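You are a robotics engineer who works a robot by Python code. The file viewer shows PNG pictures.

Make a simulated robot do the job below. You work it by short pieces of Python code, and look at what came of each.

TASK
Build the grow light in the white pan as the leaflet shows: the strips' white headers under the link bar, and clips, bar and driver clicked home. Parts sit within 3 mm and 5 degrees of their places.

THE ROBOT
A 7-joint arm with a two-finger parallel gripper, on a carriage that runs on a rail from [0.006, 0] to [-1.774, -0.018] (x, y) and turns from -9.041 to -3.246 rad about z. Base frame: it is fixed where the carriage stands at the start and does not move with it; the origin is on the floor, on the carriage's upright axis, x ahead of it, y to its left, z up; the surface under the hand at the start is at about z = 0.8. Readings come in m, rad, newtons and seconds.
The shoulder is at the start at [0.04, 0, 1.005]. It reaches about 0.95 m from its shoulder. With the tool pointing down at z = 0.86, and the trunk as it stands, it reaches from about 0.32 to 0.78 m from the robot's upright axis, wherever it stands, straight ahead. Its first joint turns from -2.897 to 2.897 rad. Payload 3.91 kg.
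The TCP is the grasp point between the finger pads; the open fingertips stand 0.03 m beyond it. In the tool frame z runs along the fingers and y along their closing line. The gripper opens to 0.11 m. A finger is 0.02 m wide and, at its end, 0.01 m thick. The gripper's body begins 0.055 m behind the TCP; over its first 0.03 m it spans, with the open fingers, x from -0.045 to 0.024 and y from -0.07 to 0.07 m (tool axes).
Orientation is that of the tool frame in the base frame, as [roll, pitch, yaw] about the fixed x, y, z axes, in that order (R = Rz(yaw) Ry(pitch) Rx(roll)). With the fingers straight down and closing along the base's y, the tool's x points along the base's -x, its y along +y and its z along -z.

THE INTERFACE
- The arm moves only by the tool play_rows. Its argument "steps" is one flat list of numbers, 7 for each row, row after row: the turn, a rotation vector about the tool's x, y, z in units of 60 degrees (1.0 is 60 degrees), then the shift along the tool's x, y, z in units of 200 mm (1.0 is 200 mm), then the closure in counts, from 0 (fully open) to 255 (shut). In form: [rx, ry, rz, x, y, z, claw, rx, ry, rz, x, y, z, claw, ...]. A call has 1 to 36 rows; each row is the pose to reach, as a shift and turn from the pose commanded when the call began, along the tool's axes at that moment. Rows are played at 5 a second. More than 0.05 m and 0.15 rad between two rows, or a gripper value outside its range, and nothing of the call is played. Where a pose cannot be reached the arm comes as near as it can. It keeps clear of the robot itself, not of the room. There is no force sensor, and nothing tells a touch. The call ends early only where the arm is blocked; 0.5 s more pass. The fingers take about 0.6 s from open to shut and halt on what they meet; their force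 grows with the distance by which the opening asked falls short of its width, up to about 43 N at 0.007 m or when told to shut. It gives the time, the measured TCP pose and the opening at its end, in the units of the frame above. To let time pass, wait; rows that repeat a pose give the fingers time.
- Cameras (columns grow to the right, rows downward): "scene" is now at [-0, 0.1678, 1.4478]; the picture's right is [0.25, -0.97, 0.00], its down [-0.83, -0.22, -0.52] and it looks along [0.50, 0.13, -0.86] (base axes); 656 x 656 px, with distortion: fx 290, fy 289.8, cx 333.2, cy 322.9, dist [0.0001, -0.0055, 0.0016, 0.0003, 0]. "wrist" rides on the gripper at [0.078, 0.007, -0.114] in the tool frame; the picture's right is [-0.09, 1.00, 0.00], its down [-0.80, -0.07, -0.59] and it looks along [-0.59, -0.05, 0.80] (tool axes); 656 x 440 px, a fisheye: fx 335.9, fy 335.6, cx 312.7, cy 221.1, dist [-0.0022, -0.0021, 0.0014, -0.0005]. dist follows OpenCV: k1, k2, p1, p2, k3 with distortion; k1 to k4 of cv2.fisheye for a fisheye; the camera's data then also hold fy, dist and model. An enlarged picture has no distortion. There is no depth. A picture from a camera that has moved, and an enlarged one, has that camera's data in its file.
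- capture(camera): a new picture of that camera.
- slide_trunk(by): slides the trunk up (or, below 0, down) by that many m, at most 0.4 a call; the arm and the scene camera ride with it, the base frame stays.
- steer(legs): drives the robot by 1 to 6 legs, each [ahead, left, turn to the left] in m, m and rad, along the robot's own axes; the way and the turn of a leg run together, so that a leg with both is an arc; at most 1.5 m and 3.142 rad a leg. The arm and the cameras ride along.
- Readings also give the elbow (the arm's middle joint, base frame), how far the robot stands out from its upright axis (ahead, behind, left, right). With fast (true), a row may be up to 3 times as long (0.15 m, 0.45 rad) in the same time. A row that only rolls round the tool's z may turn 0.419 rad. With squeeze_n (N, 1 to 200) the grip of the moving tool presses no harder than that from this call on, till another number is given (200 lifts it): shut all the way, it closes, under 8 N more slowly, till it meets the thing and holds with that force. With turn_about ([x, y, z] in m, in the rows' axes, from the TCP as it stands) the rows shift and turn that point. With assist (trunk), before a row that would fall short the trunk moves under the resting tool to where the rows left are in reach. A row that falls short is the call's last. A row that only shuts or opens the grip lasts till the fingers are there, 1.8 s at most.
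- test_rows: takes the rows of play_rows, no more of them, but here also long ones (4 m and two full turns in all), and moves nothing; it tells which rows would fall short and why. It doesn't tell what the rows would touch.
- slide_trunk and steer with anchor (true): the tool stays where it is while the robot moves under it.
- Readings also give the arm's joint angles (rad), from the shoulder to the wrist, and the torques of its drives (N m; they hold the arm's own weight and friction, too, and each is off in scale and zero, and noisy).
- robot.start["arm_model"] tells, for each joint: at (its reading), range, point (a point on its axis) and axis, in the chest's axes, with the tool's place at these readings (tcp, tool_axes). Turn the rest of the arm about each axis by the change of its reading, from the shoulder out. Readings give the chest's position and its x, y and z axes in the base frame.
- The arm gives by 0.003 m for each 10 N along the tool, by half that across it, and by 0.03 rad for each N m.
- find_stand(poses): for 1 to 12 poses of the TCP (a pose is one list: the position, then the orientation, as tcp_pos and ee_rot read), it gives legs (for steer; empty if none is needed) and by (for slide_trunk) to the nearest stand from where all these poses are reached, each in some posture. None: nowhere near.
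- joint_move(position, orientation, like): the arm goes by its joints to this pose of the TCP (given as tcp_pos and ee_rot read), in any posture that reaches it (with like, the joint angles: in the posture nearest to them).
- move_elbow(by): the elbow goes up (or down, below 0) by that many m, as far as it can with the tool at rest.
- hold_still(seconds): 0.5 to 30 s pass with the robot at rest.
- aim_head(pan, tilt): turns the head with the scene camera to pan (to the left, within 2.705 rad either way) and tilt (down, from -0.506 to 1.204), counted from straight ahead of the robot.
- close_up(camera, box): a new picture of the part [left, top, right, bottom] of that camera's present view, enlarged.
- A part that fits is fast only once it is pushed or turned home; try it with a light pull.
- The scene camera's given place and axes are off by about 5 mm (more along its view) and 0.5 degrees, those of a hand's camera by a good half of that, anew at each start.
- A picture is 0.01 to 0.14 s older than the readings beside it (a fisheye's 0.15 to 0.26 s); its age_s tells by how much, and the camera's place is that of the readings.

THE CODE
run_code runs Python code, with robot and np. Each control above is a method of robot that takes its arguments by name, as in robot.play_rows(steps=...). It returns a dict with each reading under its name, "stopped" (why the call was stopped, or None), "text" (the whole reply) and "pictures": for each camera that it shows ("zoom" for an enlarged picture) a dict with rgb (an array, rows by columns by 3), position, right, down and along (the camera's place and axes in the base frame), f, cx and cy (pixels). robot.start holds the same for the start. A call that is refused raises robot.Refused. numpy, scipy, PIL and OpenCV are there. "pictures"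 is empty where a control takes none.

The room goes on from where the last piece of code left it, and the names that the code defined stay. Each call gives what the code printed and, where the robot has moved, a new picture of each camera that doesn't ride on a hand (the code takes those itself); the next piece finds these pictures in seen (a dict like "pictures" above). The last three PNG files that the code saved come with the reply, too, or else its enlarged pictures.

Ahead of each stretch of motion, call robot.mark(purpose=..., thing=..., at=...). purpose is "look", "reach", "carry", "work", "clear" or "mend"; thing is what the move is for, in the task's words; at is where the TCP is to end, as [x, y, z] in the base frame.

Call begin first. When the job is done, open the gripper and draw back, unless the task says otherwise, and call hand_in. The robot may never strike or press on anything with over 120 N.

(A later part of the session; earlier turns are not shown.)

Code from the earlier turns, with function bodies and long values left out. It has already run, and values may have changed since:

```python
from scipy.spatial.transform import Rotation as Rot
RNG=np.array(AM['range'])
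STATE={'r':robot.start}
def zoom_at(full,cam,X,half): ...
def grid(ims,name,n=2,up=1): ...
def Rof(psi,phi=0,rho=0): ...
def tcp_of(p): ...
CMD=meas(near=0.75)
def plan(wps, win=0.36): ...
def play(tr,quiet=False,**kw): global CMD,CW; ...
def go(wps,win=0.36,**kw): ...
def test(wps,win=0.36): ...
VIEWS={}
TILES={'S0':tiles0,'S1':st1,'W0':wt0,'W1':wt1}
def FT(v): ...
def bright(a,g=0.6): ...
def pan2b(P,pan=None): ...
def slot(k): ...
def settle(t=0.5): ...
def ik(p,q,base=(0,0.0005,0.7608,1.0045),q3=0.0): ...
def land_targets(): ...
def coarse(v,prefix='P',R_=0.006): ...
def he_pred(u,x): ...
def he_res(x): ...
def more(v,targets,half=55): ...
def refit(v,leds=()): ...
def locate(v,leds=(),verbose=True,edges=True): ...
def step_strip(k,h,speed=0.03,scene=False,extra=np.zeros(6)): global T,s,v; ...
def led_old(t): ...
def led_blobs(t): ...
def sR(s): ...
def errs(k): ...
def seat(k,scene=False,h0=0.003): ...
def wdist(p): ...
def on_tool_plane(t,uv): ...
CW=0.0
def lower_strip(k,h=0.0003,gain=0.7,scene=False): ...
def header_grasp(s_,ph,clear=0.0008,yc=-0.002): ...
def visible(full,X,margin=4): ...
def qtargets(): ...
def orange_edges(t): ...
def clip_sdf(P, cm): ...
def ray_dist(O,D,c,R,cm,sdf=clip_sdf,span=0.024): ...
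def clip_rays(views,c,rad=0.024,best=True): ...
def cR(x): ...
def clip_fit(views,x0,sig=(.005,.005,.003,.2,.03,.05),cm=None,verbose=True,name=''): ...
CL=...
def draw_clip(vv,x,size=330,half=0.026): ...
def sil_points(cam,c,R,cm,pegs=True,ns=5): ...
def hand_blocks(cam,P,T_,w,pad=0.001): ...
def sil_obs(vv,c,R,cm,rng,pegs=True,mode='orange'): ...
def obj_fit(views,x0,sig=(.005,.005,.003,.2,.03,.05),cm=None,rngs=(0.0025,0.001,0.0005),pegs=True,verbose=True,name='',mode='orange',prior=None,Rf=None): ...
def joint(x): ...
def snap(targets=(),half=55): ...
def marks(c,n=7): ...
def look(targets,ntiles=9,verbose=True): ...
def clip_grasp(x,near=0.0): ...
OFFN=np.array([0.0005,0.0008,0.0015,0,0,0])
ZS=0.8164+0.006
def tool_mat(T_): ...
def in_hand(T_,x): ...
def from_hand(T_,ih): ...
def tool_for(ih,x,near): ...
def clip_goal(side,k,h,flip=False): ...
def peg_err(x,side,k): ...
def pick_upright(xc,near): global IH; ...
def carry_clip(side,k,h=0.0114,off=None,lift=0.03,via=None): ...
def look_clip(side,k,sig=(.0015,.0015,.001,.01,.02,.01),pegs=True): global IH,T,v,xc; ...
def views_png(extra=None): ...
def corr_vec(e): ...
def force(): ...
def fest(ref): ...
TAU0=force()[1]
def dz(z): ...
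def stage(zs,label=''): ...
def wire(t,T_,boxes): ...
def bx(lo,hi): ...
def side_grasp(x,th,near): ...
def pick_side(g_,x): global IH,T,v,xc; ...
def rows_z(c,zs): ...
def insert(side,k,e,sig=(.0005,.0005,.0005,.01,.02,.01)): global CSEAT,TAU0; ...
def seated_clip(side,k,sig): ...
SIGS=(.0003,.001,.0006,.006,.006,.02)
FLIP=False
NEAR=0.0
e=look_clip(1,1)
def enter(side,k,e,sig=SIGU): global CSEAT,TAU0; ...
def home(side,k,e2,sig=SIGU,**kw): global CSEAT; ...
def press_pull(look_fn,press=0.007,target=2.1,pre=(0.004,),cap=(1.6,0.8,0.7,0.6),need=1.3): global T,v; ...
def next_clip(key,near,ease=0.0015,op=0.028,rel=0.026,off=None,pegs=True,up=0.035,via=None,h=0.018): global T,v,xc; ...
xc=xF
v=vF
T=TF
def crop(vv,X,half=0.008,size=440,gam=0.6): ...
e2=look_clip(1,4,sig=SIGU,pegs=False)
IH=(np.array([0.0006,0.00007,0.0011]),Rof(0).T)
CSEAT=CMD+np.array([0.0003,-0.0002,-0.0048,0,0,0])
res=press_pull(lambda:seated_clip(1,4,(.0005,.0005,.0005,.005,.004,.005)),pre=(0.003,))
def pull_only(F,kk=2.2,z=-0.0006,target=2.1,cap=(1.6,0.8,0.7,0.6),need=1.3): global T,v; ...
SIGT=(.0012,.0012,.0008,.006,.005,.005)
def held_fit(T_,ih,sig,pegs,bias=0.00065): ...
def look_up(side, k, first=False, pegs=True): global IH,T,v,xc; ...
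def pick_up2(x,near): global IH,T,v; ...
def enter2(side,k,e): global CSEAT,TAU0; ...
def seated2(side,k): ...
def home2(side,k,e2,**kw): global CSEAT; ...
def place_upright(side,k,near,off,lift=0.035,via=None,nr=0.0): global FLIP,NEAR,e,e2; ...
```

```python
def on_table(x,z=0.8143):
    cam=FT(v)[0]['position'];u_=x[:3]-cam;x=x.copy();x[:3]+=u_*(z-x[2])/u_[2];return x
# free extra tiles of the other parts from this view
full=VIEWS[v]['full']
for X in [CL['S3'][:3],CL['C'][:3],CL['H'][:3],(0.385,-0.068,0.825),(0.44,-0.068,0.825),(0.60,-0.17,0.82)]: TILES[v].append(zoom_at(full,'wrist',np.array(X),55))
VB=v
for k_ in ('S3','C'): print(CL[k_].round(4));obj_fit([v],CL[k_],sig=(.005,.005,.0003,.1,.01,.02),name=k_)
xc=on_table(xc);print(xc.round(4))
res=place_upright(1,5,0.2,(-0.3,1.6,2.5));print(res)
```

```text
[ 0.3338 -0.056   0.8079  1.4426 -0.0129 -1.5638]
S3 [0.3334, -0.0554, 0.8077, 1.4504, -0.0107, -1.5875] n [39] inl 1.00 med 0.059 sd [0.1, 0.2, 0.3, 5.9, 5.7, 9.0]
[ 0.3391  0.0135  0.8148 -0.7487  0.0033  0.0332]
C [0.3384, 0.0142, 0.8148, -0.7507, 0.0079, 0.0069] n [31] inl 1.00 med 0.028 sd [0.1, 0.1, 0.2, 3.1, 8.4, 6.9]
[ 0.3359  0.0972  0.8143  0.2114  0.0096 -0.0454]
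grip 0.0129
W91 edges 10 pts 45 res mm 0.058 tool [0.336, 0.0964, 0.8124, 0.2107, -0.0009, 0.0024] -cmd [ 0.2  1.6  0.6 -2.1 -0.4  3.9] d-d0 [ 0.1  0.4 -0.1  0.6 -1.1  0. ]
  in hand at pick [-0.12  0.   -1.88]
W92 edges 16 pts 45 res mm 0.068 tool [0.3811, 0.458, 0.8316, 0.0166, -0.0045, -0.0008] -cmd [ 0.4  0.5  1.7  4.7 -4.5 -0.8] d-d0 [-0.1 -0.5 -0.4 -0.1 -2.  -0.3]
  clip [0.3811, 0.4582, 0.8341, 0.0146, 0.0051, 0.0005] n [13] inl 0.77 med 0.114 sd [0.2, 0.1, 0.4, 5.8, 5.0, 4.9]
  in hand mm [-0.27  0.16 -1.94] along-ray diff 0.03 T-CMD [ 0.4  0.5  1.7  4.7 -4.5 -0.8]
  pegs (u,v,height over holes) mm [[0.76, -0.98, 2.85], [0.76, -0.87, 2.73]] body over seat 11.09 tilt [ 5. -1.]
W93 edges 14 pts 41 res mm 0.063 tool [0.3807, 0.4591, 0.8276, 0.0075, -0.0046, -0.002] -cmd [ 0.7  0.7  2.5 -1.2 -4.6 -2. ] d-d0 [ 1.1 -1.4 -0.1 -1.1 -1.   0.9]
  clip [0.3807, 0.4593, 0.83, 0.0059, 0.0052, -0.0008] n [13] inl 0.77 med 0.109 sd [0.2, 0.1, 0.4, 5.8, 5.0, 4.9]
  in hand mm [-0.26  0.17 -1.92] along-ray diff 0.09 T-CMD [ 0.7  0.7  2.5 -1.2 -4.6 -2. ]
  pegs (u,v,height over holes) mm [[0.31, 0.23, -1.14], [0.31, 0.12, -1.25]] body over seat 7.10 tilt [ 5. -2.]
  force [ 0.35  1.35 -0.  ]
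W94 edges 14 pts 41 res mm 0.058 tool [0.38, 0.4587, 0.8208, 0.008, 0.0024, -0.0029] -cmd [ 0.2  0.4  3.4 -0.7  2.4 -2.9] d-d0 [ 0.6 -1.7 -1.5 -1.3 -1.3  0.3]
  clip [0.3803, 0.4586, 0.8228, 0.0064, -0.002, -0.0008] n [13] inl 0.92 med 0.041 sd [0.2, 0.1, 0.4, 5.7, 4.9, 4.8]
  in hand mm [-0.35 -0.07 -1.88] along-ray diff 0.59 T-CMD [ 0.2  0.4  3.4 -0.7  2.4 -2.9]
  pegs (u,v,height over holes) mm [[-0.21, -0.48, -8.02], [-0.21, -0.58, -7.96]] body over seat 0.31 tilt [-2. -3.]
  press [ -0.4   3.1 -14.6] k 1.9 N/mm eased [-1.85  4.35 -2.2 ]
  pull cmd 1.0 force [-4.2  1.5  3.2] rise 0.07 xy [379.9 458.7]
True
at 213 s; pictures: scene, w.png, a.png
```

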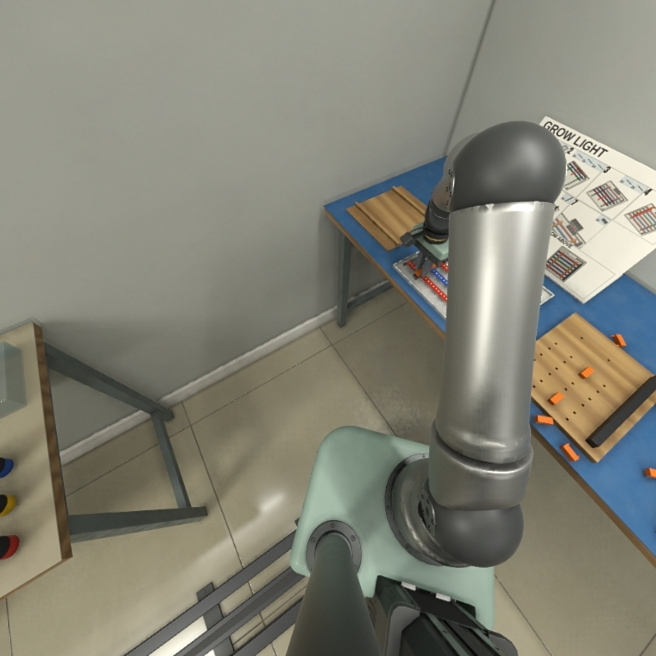

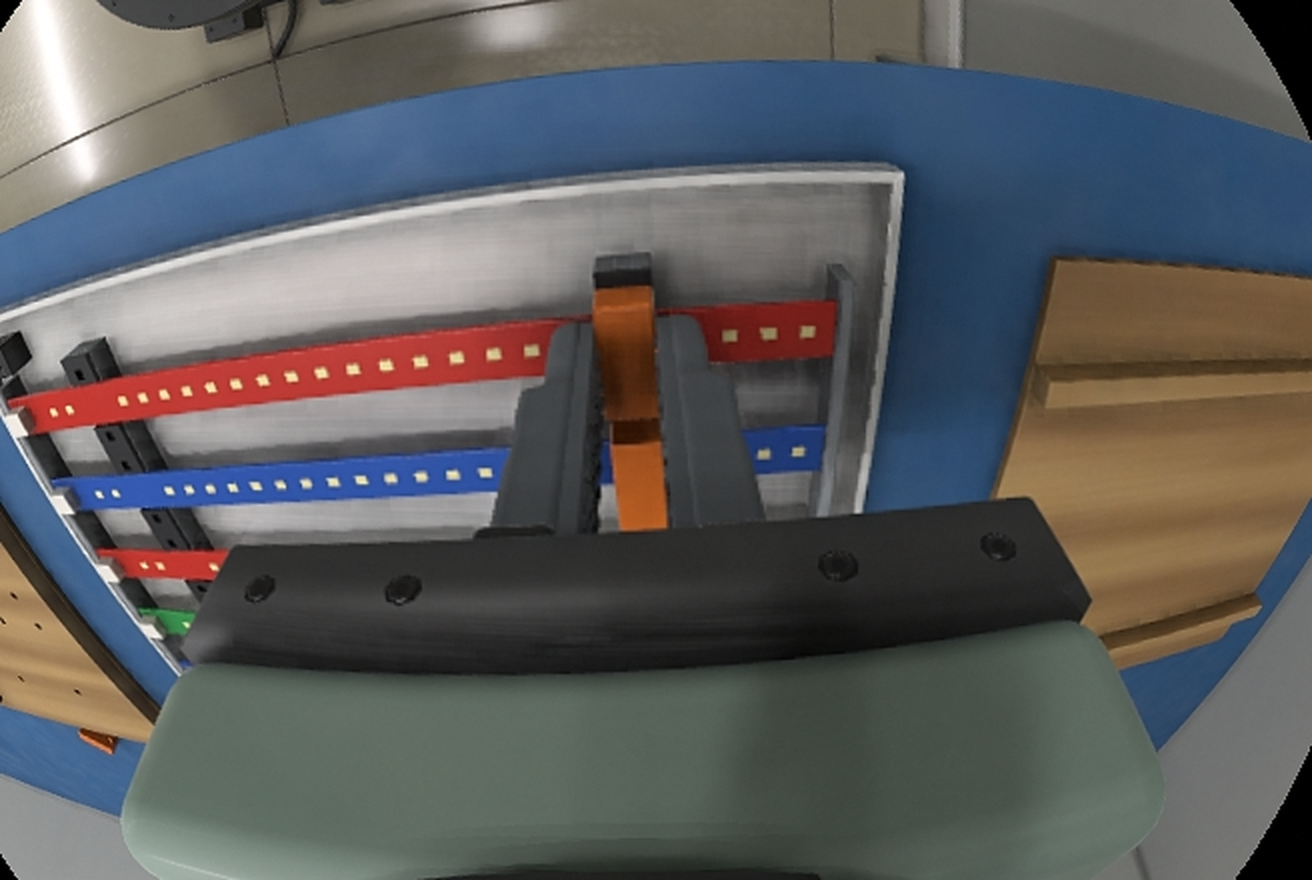

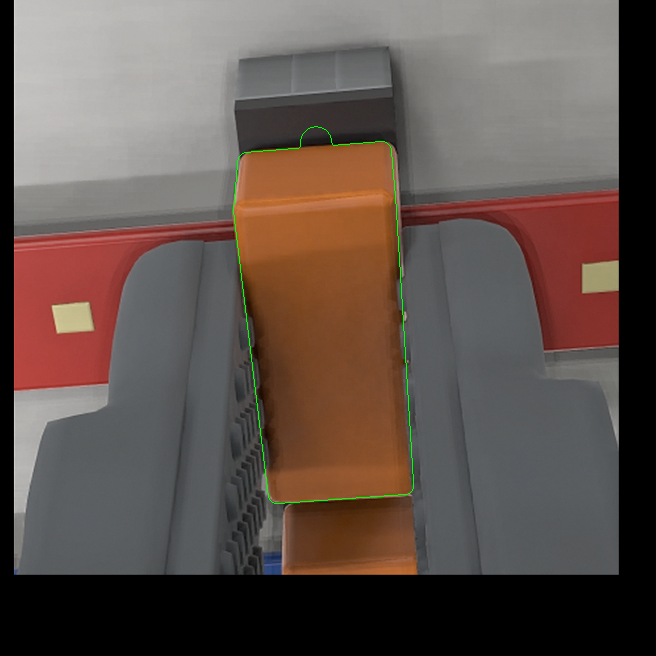

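```python
g=side_grasp(CL['S2'],np.radians(30),2.5);print(g.round(4))
hov=g+dz(0.018)
c=CMD+dz(-0.0012)
mid=(c+hov)/2;mid[2]=0.885
wps=[(c+dz(0.035),None,0.10),(mid,0.032,0.22),(hov+dz(0.03),0.037,0.22),(hov,0.037,0.08)]
print(test(wps));print(test(wps+[(g,None,0.05)]))
q=np.array(STATE['r']['joint angles']);print(q)
for row in plan(wps+[(g,None,0.05)])[::3]:
    q,er=ik(row[:6],q);print(row[:6].round(3),q.round(2),round(er,2))
q,er=ik(g,q);print(q.round(2),er)
ih=in_hand(g,CL['S2']);print(ih[0])
for k in (0,1):
  for fl in (False,True):
    Tg=tool_for(ih,clip_goal(-1,k,0,fl),1.57);print(k,fl,Tg.round(3))
Tg=tool_for(ih,clip_goal(-1,0,0,False),1.57)
for a in np.linspace(0,1,6):
    p=g+(Tg-g)*a+dz(0.05*(0<a<1));q,er=ik(p,q);print(p.round(3),q.round(2),round(er,2))
print(RNG)
```

```text
[0.6671 0.036  0.8074 2.5412 0.5236 0.    ]
every row is in reach
every row is in reach
[-0.332  0.7   -0.288  1.649  0.248  0.826  0.693]
[0.38  0.458 0.825 0.009 0.    0.   ] [-0.13  0.67 -0.    1.65 -0.    0.82  0.88] 0.0
[0.401 0.427 0.858 0.194 0.038 0.   ] [-0.07  0.59  0.    1.7  -0.03  0.82  0.66] 0.0
[0.447 0.36  0.868 0.6   0.122 0.   ] [ 0.09  0.5   0.    1.82 -0.01  0.7   0.09] 0.0
[0.493 0.292 0.878 1.005 0.206 0.   ] [ 0.29  0.46  0.    1.86  0.17  0.64 -0.66] 0.0
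[0.539 0.224 0.882 1.411 0.29  0.   ] [ 0.51  0.52  0.    1.78  0.39  0.77 -1.42] 0.0
[0.585 0.157 0.872 1.817 0.374 0.   ] [ 0.68  0.68  0.    1.54  0.43  1.04 -1.98] 0.0
[0.631 0.089 0.863 2.222 0.458 0.   ] [ 0.79  0.93  0.    1.11  0.35  1.42 -2.37] 0.0
[0.667 0.037 0.845 2.538 0.523 0.   ] [ 0.84  1.29  0.    0.46  0.26  1.85 -2.6 ] 0.0
[0.667 0.036 0.81  2.541 0.524 0.   ] [ 0.84  1.33 -0.    0.47  0.26  1.8  -2.62] 0.0
[ 0.84  1.33 -0.    0.47  0.26  1.8  -2.62] 6.084639185750038e-13
[-3.66987298e-03  3.80246248e-18  2.36410162e-03]
0 False [ 0.573  0.282  0.827  1.577 -1.04   0.   ]
0 True [ 0.573  0.281  0.827 -1.565 -1.04  -0.   ]
1 False [ 0.535  0.281  0.827  1.577 -1.04   0.   ]
1 True [ 0.535  0.281  0.827 -1.565 -1.04  -0.   ]
[0.667 0.036 0.807 2.541 0.524 0.   ] [ 0.84  1.33 -0.    0.47  0.26  1.8  -2.62] 0.0
[0.648 0.085 0.861 2.348 0.211 0.   ] [ 0.73  0.87 -0.    1.16  0.16  1.25 -2.38] 0.0
[ 0.629  0.134  0.865  2.156 -0.102  0.   ] [ 0.55  0.72 -0.    1.43 -0.12  0.95 -1.88] 0.0
[ 0.61   0.183  0.869  1.963 -0.414  0.   ] [ 0.34  0.73 -0.    1.46 -0.49  1.02 -1.27] 0.0
[ 0.592  0.232  0.873  1.77  -0.727  0.   ] [ 0.17  0.89 -0.    1.26 -0.68  1.37 -0.91] 0.0
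[ 0.573  0.282  0.827  1.577 -1.04   0.   ] [ 0.06  1.26 -0.    0.8  -0.75  1.82 -0.77] 0.0
[[-2.86234  2.86234]
 [-1.46608  2.05949]
 [-2.56563  2.56563]
 [ 0.03491  2.56563]
 [-2.86234  2.86234]
 [-2.00713  2.00713]
 [-3.00197  3.00197]]
at 213 s; pictures: scene
```

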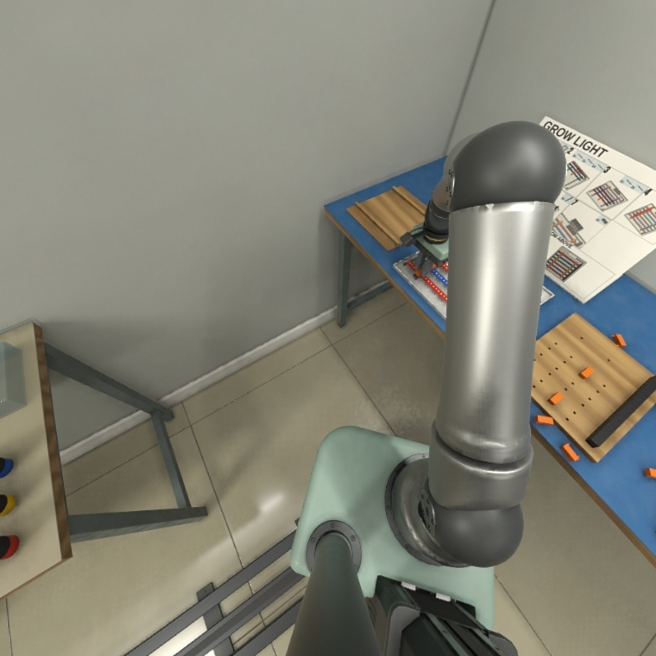

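```python
robot.mark(purpose='clear',thing='clip',at=list(tcp_of(CMD+dz(0.03))))
play([np.r_[c,CW],np.r_[c,0.026]],quiet=True)
robot.mark(purpose='reach',thing='clip',at=list(tcp_of(g)))
go(wps);settle()
v,T=look([CL['S2'][:3]]);xc=obj_fit([v],CL['S2'],sig=(.003,.003,.0002,.05,.01,.02),name='S2')
print('T-CMD',((T-CMD)*1000).round(1));views_png()
```

```text
t 218.5 rows 24 cmd [0.6671 0.036  0.8254 2.5412 0.5236 0.    ] meas-cmd mm [ 1.3 -1.   1.6] mrad [ 1.   1.4 -4. ] grip 0.0368 q [0.908, 1.326, 0.309, 0.452, -0.009, 1.82, -2.545] tau [-0.76, -28.17, 0.95, -7.12, 0.26, 0.31, 0.07]
W96 edges 0 pts 2 res mm 0.022 tool [0.6694, 0.0367, 0.8277, 2.5421, 0.5243, -0.0043] -cmd [ 2.3  0.6  2.3  0.9  0.7 -4.3] d-d0 [-0.5  0.6  1.1  0.3  0.8 -0.8]
S2 [0.6634, 0.0386, 0.8074, 0.9628, -0.0055, 1.5584] n [30] inl 1.00 med 0.036 sd [0.2, 0.1, 0.2, 11.6, 8.0, 18.3]
T-CMD [ 2.3  0.6  2.3  0.9  0.7 -4.3]
at 219 s; pictures: scene, w.png, a.png
```

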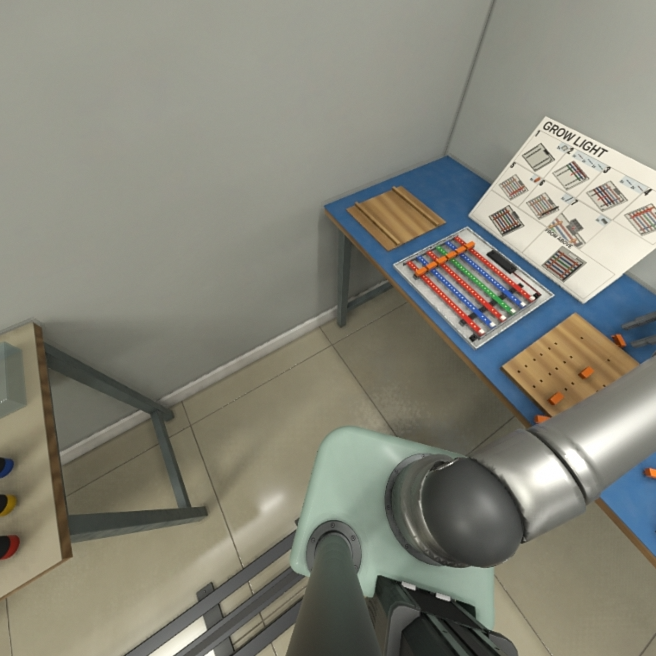

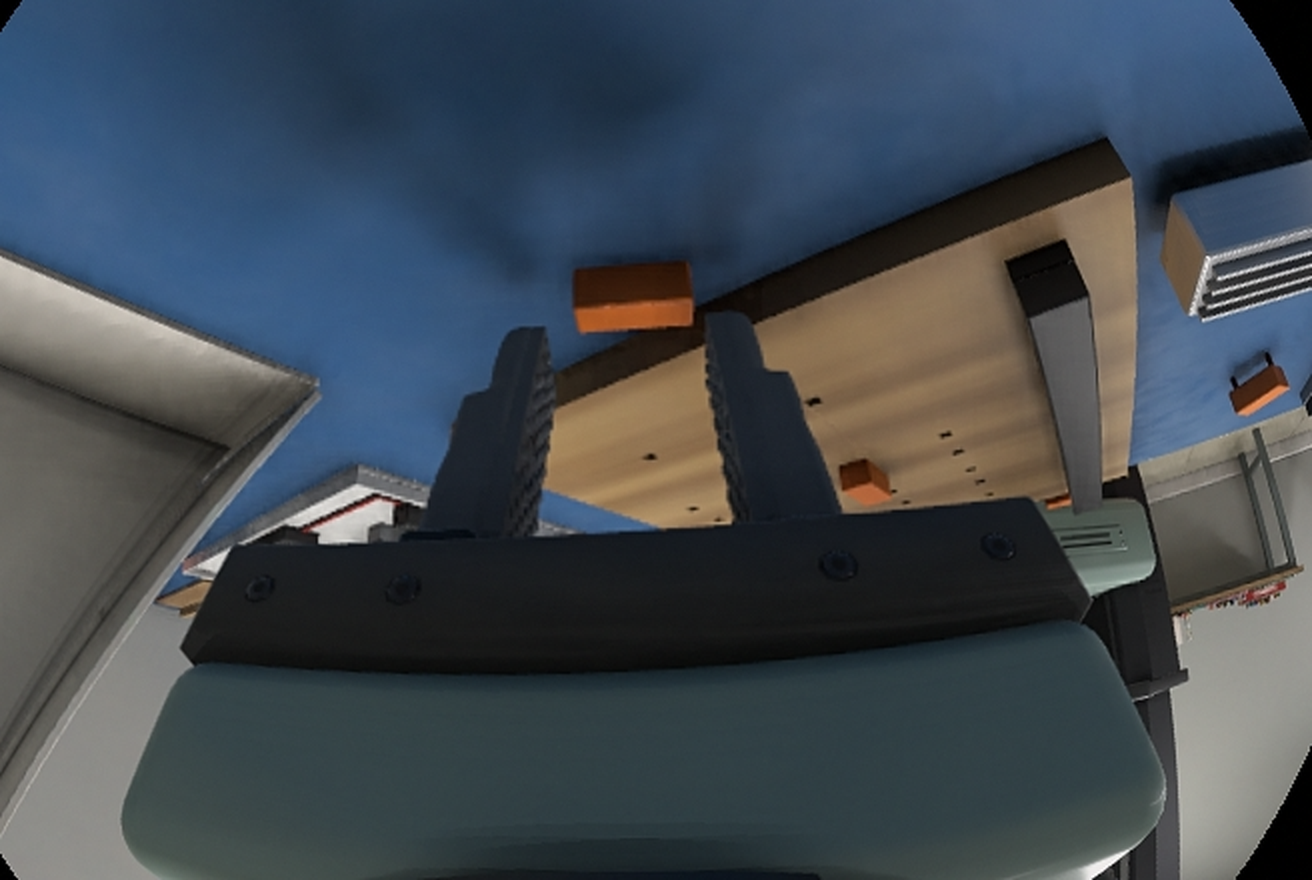

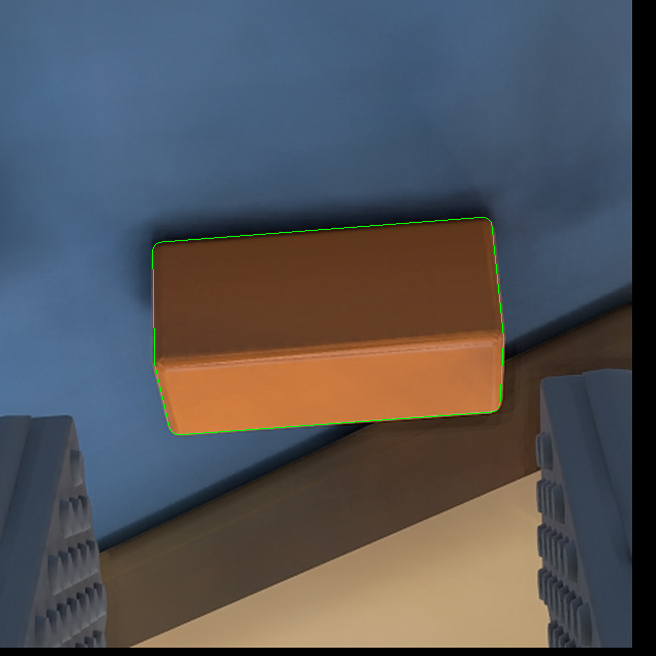

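```python
full=VIEWS[v]['full'];VS2=v
for X in [(0.625,-0.066,0.825),(0.55,-0.066,0.828),(0.60,-0.125,0.82),(0.60,-0.16,0.82),CL['G'][:3]]: TILES[v].append(zoom_at(full,'wrist',np.array(X),55))
grid([bright(t['rgb'],0.6) for t in TILES[v][-5:-1]],'b.png')
x=CL['S2'].copy();x[:3]=(x[:3]+xc[:3])/2;x[4:]=[0,np.pi/2]
g=side_grasp(x,np.radians(30),2.5);peg=np.array([np.cos(g[3]),np.sin(g[3]),0]);g[:3]+=-0.0005*peg+[0,0,0.0004]
ok=pick_side(g,x);print(ok);views_png()
```

```text
grip 0.03
W97 edges 0 pts 0 res mm 0.000 tool [0.6677, 0.0348, 0.8063, 2.5419, 0.5241, 0.0009] -cmd [ 2.6 -0.3  0.7  1.2  0.9 -1.6] d-d0 [0. 0. 0. 0. 0. 0.]
tool-goal [ 0.2 -1.  -1.6  0.6  0.5  0.9]
held [0.6638, 0.0383, 0.8073, 0.9709, -0.0016, 1.5728] n [18] inl 1.00 med 0.017 sd [0.6, 0.9, 0.2, 15.2, 8.5, 16.5]
[-4.99311183 -0.68189458  1.76187811]
True
at 221 s; pictures: scene, b.png, w.png, a.png
```

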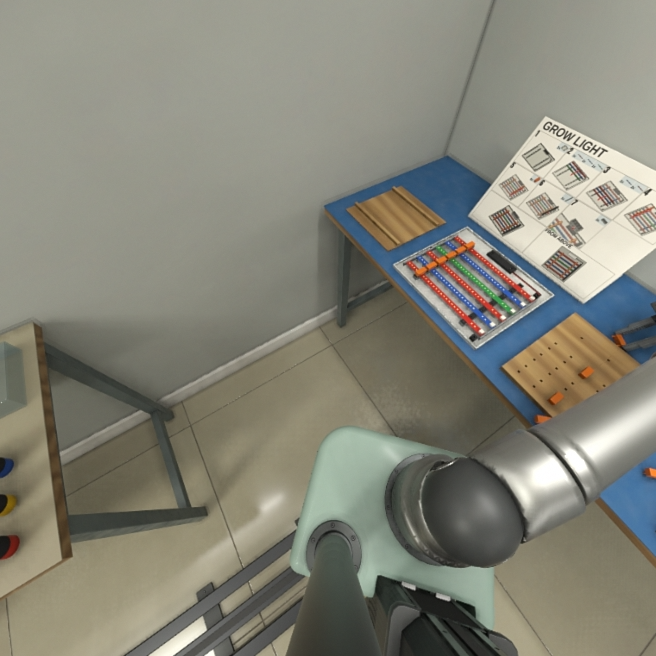

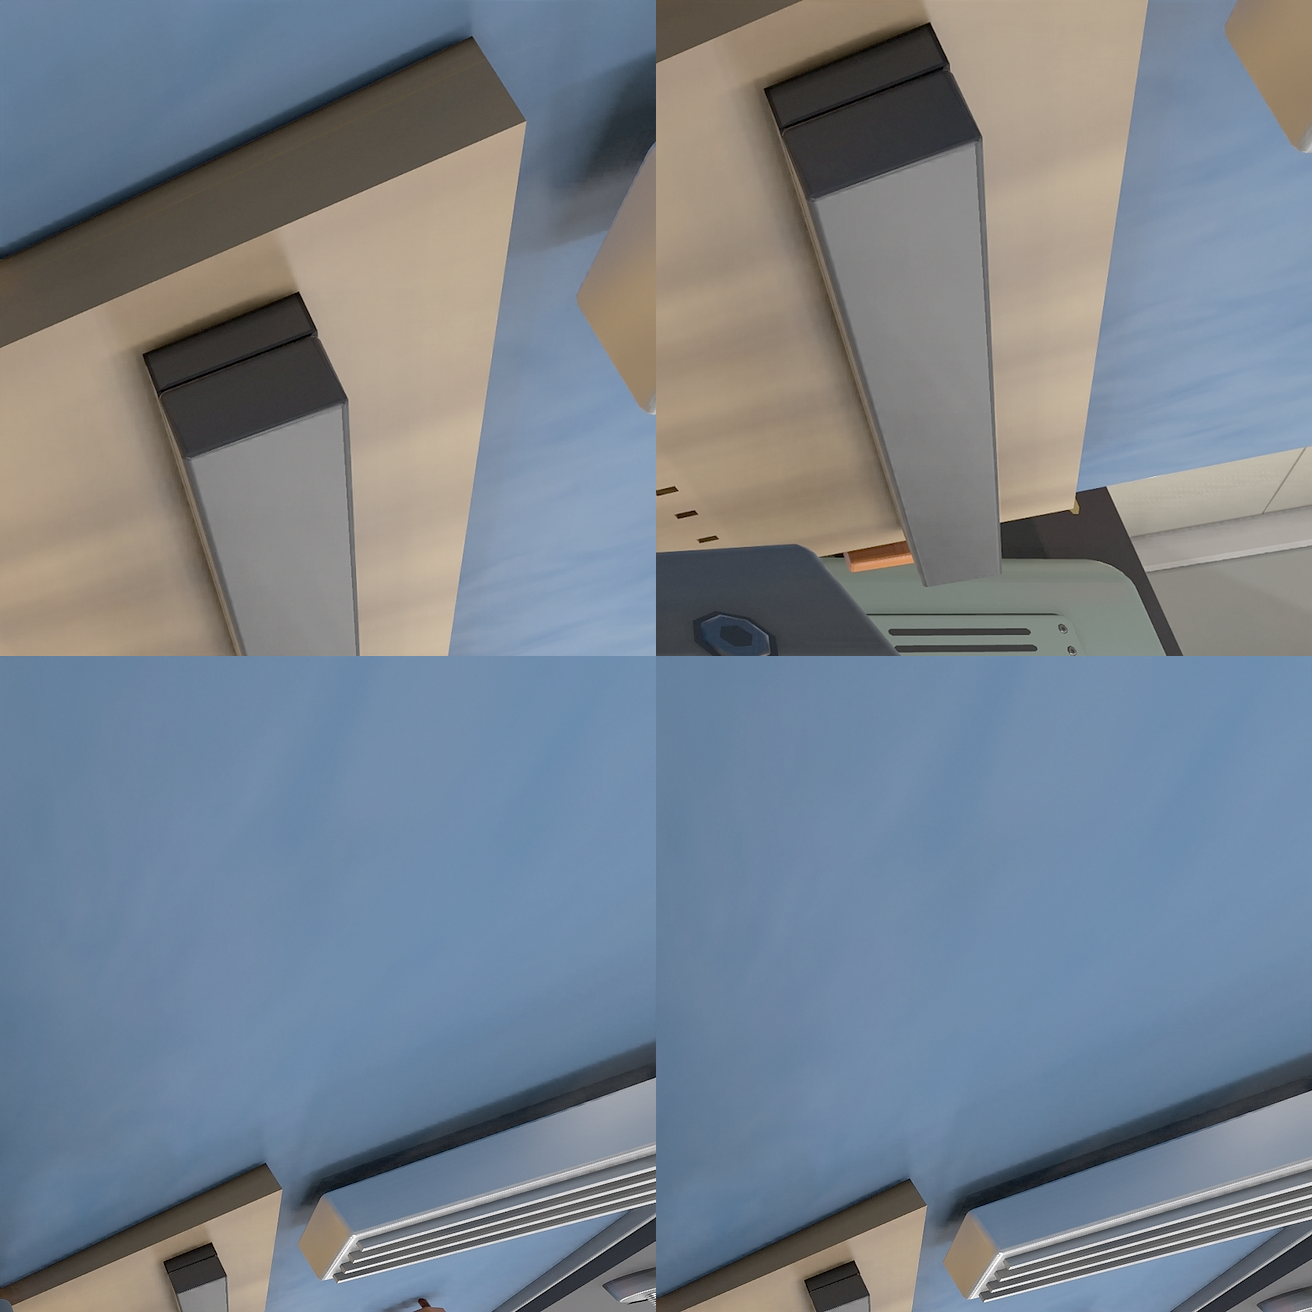

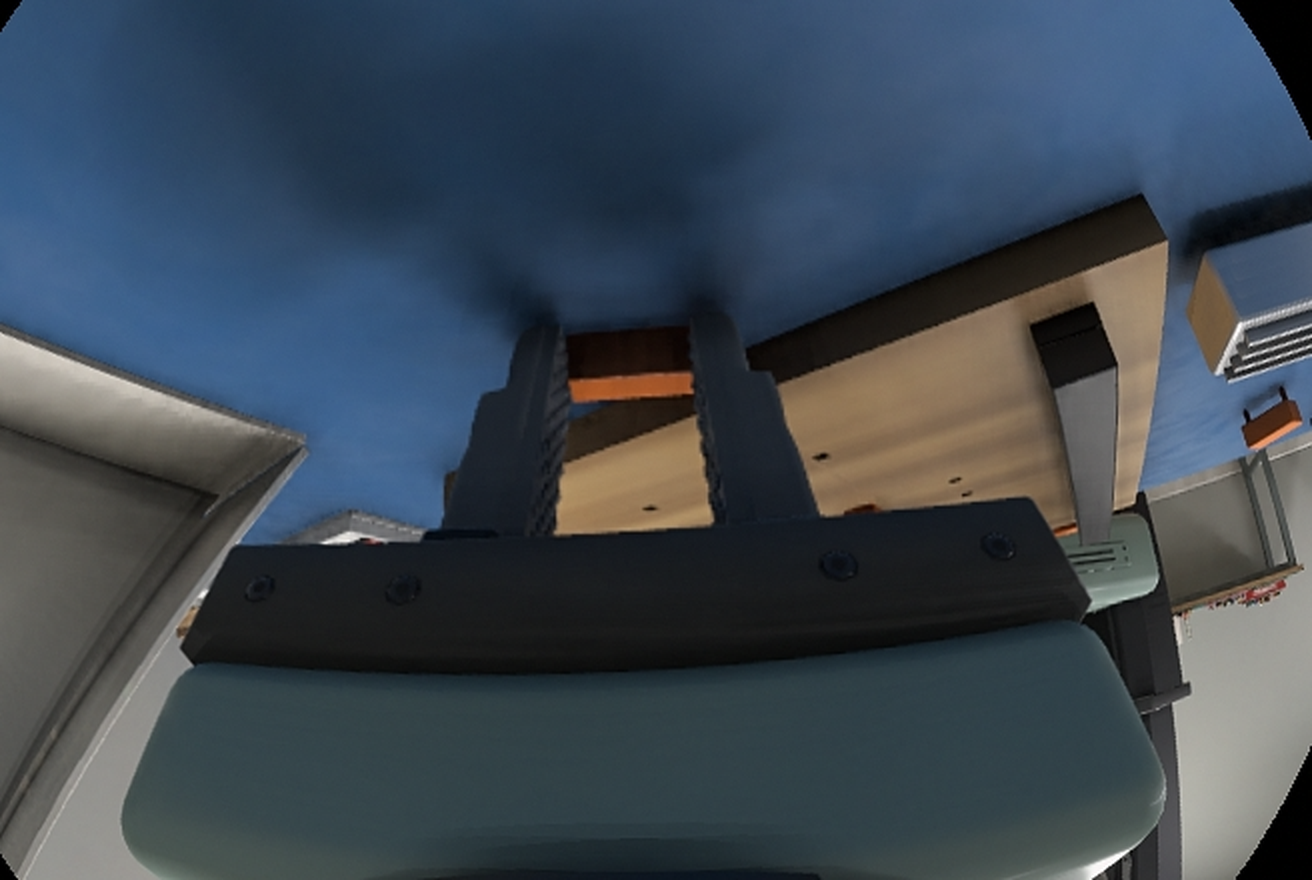

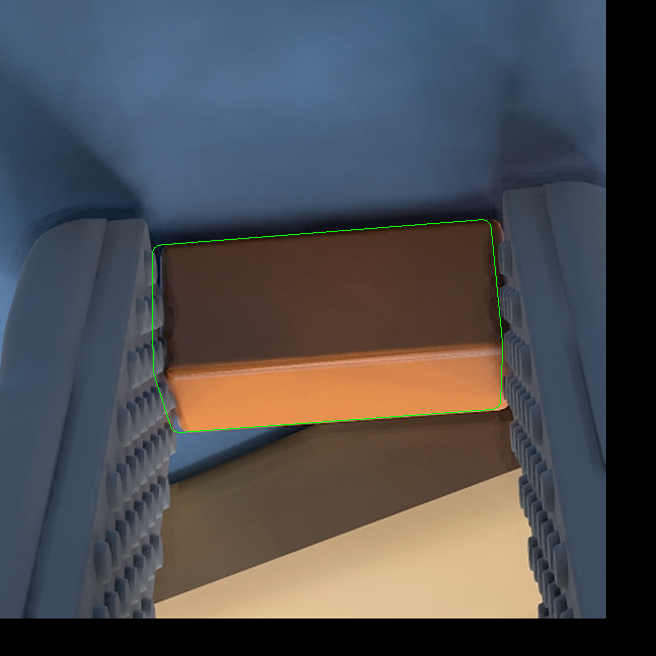

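```python
x1=xc.copy();x1[3]=T[3]-np.pi/2;x1[4:]=[0,np.pi/2]
IH=in_hand(T,x1);IH[0][1]=0;IHR=IH[1].copy()
FLIP=False;NEAR=1.57
print(tool_for(IH,clip_goal(-1,0,0,FLIP),NEAR).round(4))
carry_clip(-1,0,h=0.0125,lift=0.05,off=np.array([0.0005,0.001,0.002,0,0,0]))
e=look_clip(-1,0,sig=SIGS);print('T-CMD',((T-CMD)*1000).round(1));views_png()
```

```text
[ 0.5727  0.2804  0.8276  1.5818 -1.0467 -0.    ]
W98 edges 15 pts 45 res mm 0.028 tool [0.5733, 0.2806, 0.8407, 1.58, -1.0429, -0.0034] -cmd [ 1.1  1.2  2.6 -1.8  3.8 -3.4] d-d0 [ 1.6 -1.6 -0.1  1.4  0.9 -2.2]
  clip [0.5733, 0.2815, 0.8356, 0.0107, -0.0031, 0.004] n [18] inl 1.00 med 0.028 sd [0.3, 0.3, 0.4, 4.2, 5.4, 17.5]
  in hand mm [-4.95  0.    1.78] tau [-0.82, -26.92, -3.19, -6.58, -0.78, 0.56, 0.04]
  pegs (u,v,height over holes) mm [[0.66, 0.22, 4.83], [0.66, 0.19, 4.9]] body over seat 13.17 tilt [-3.  4.]
T-CMD [ 1.1  1.2  2.6 -1.8  3.8 -3.4]
at 225 s; pictures: scene, w.png, a.png
```

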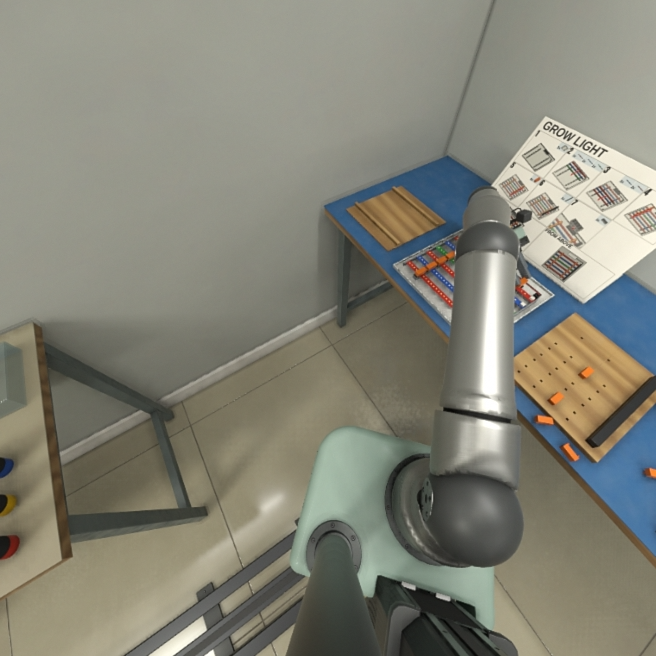

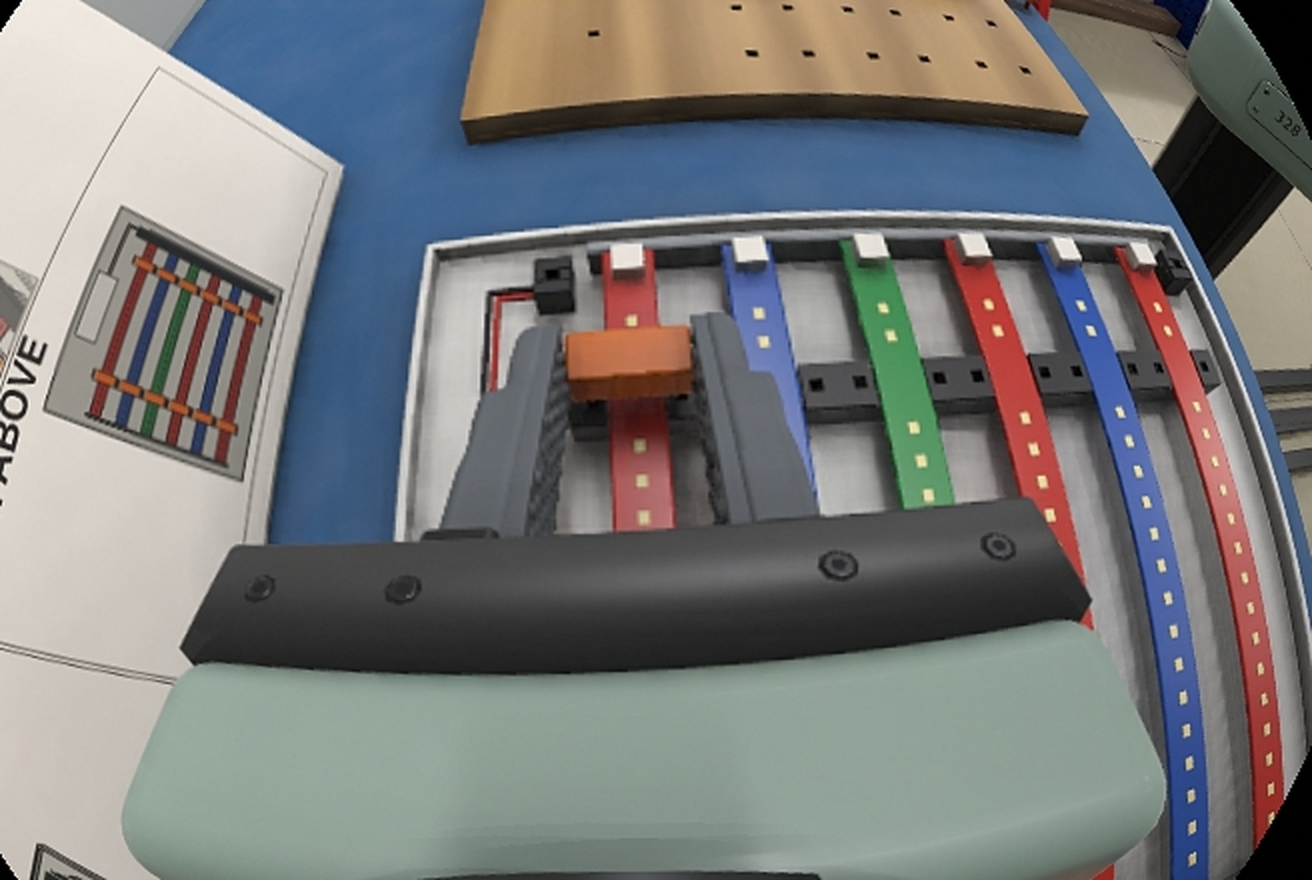

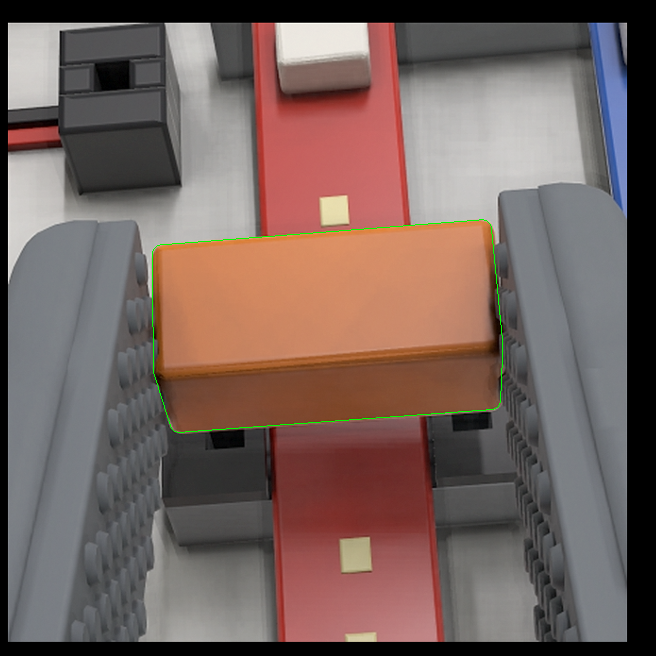

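```python
full=VIEWS[v]['full'];VR0=v
for X in [pan2b([0.1185,-0.135,0.818]),pan2b([-0.1185,-0.135,0.818])]: TILES[v].append(zoom_at(full,'wrist',np.array(X),55))
def look_side(side,k,pegs=False):
    global v,T,IH,xc
    x0=from_hand(CMD+OFFN,IH)
    v,T=look([x0[:3]]+[pan2b([slot(k)+a,side*0.09,0.816]) for a in(-0.045,0.045)])
    x0=from_hand(T,IH);x1=obj_fit([v],x0,sig=SIGS,pegs=pegs,rngs=(0.0018,0.0008,0.0004),name='  clip')
    if x1 is not None:
        ih=in_hand(T,x1);print('  fit in hand',(ih[0]*1000).round(2),'rot vs pick mrad',(Rot.from_matrix(ih[1]@IHR.T).as_rotvec()*1000).round(0))
        IH=(IH[0]*0.5+ih[0]*0.5,IHR)
    xc=from_hand(T,IH);print('  T-CMD',((T-CMD)*1000).round(1))
    return peg_err(xc,side,k)
def enter_side(side,k,e):
    global TAU0,CSEAT
    TAU0=force()[1];d,hh=corr_vec(e);c=CMD+d;CSEAT=c+dz(-(xc[2]-ZS))
    robot.mark(purpose='work',thing='clip',at=list(tcp_of(CSEAT)))
    play(rows_z(CSEAT,(0.0105,0.0066)),quiet=True);F1=fest(TAU0);settle();F=(F1+fest(TAU0))/2
    e2=look_side(side,k);print('  force',F)
    return e2,F
IH=(IH[0],IHR)
e2,F=enter_side(-1,0,e);views_png()
```

```text
W99 edges 15 pts 45 res mm 0.030 tool [0.5722, 0.2805, 0.8348, 1.5801, -1.043, -0.0033] -cmd [ 0.6  1.3  3.3 -2.6  3.7 -3.3] d-d0 [ 0.9 -2.4  0.2 -0.1  1.2 -1.9]
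  clip [0.5722, 0.2816, 0.8299, 0.01, -0.0033, 0.0097] n [18] inl 1.00 med 0.013 sd [0.3, 0.3, 0.4, 4.0, 5.4, 17.3]
  fit in hand [-4.83 -0.    1.54] rot vs pick mrad [-0. -6.  0.]
  T-CMD [ 0.6  1.3  3.3 -2.6  3.7 -3.3]
  pegs (u,v,height over holes) mm [[-0.48, 0.21, -0.99], [-0.48, 0.17, -0.91]] body over seat 7.35 tilt [-3.  4.]
  force [-0.05  0.   -0.15]
at 226 s; pictures: scene, w.png, a.png
```

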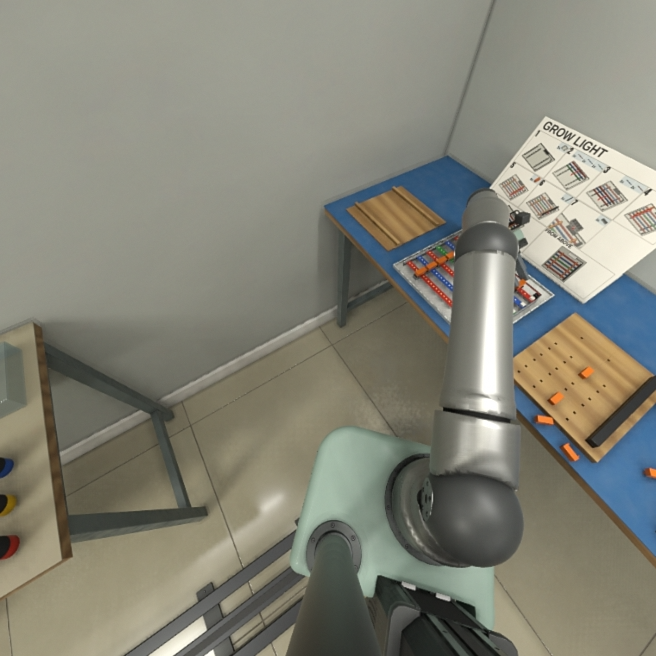

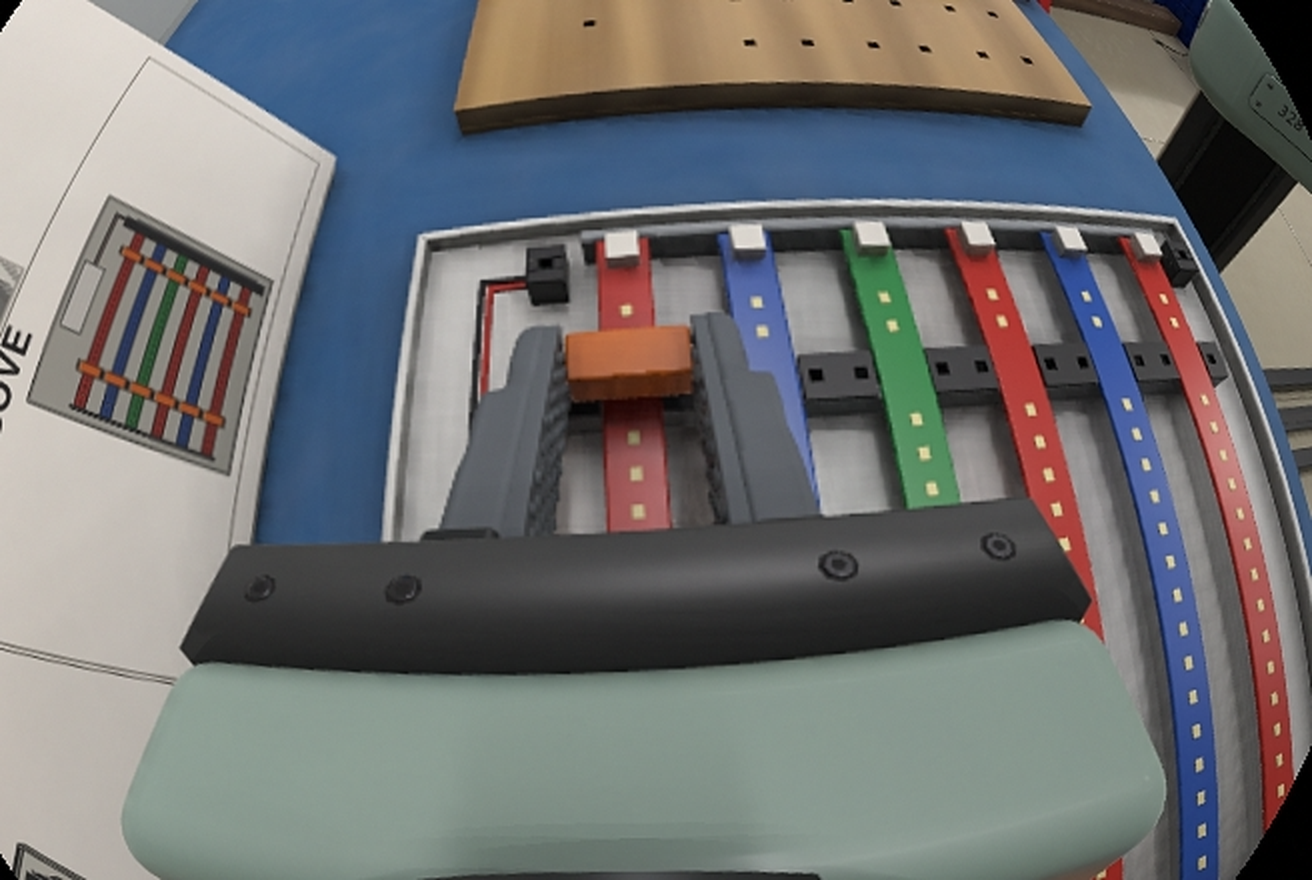

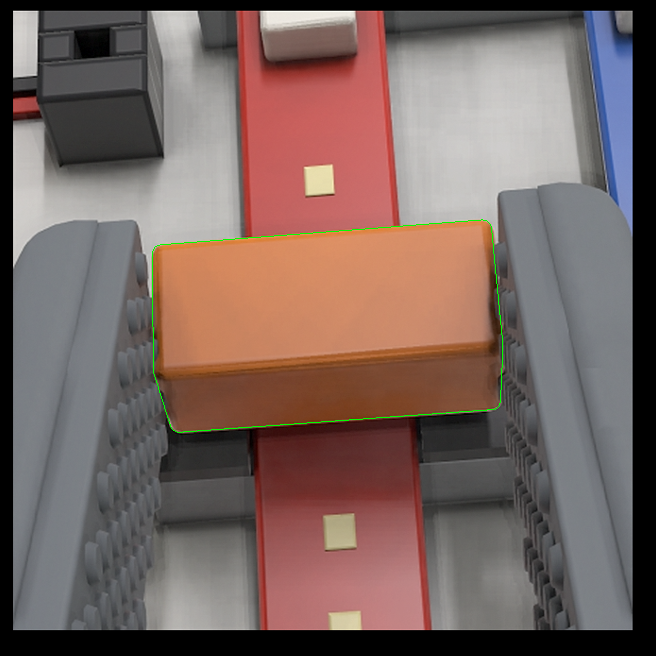

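```python
def seated_side(side,k):
    look_side(side,k);return bool(xc[2]-ZS<0.001)
def home_side(side,k,e2):
    global CSEAT
    d,hh=corr_vec(e2);d[3]=0
    CSEAT=CMD+d*0.7+dz(-(xc[2]-ZS))
    play(rows_z(CSEAT,(0.0035,)),quiet=True);F=fest(TAU0);print('  at 3.5 mm',F)
    if F[2]<-3.5: return 'blocked'
    return press_pull(lambda:seated_side(side,k),pre=())
res=home_side(-1,0,e2);print(res);views_png()
```

```text
at 3.5 mm [-0.7  0.2 -0.5]
W100 edges 15 pts 44 res mm 0.029 tool [0.5727, 0.2801, 0.8274, 1.5795, -1.0452, -0.0026] -cmd [ 0.8  1.1  3.8 -3.1  1.5 -2.6] d-d0 [ 0.2 -2.5  1.2  2.4  1.8 -0.1]
  clip [0.5727, 0.2812, 0.8224, 0.0095, -0.0025, 0.0035] n [18] inl 1.00 med 0.026 sd [0.3, 0.3, 0.4, 4.1, 5.4, 17.2]
  fit in hand [-4.85 -0.    1.6 ] rot vs pick mrad [-0. -2.  0.]
  T-CMD [ 0.8  1.1  3.8 -3.1  1.5 -2.6]
  pegs (u,v,height over holes) mm [[0.08, -0.17, -8.38], [0.08, -0.22, -8.31]] body over seat -0.05 tilt [-3.  1.]
  press [  3.6   2.1 -14.1] k 1.9 N/mm eased [-0.2  -0.3  -3.05]
  pull cmd 1.0 force [-0.3  0.1  0.9] rise 0.09 xy [572.7 280.1]
  pull cmd 1.6 force [-0.4 -0.8 -0. ] rise 1.60 xy [572.4 279.8]
False
at 231 s; pictures: scene, w.png, a.png
```

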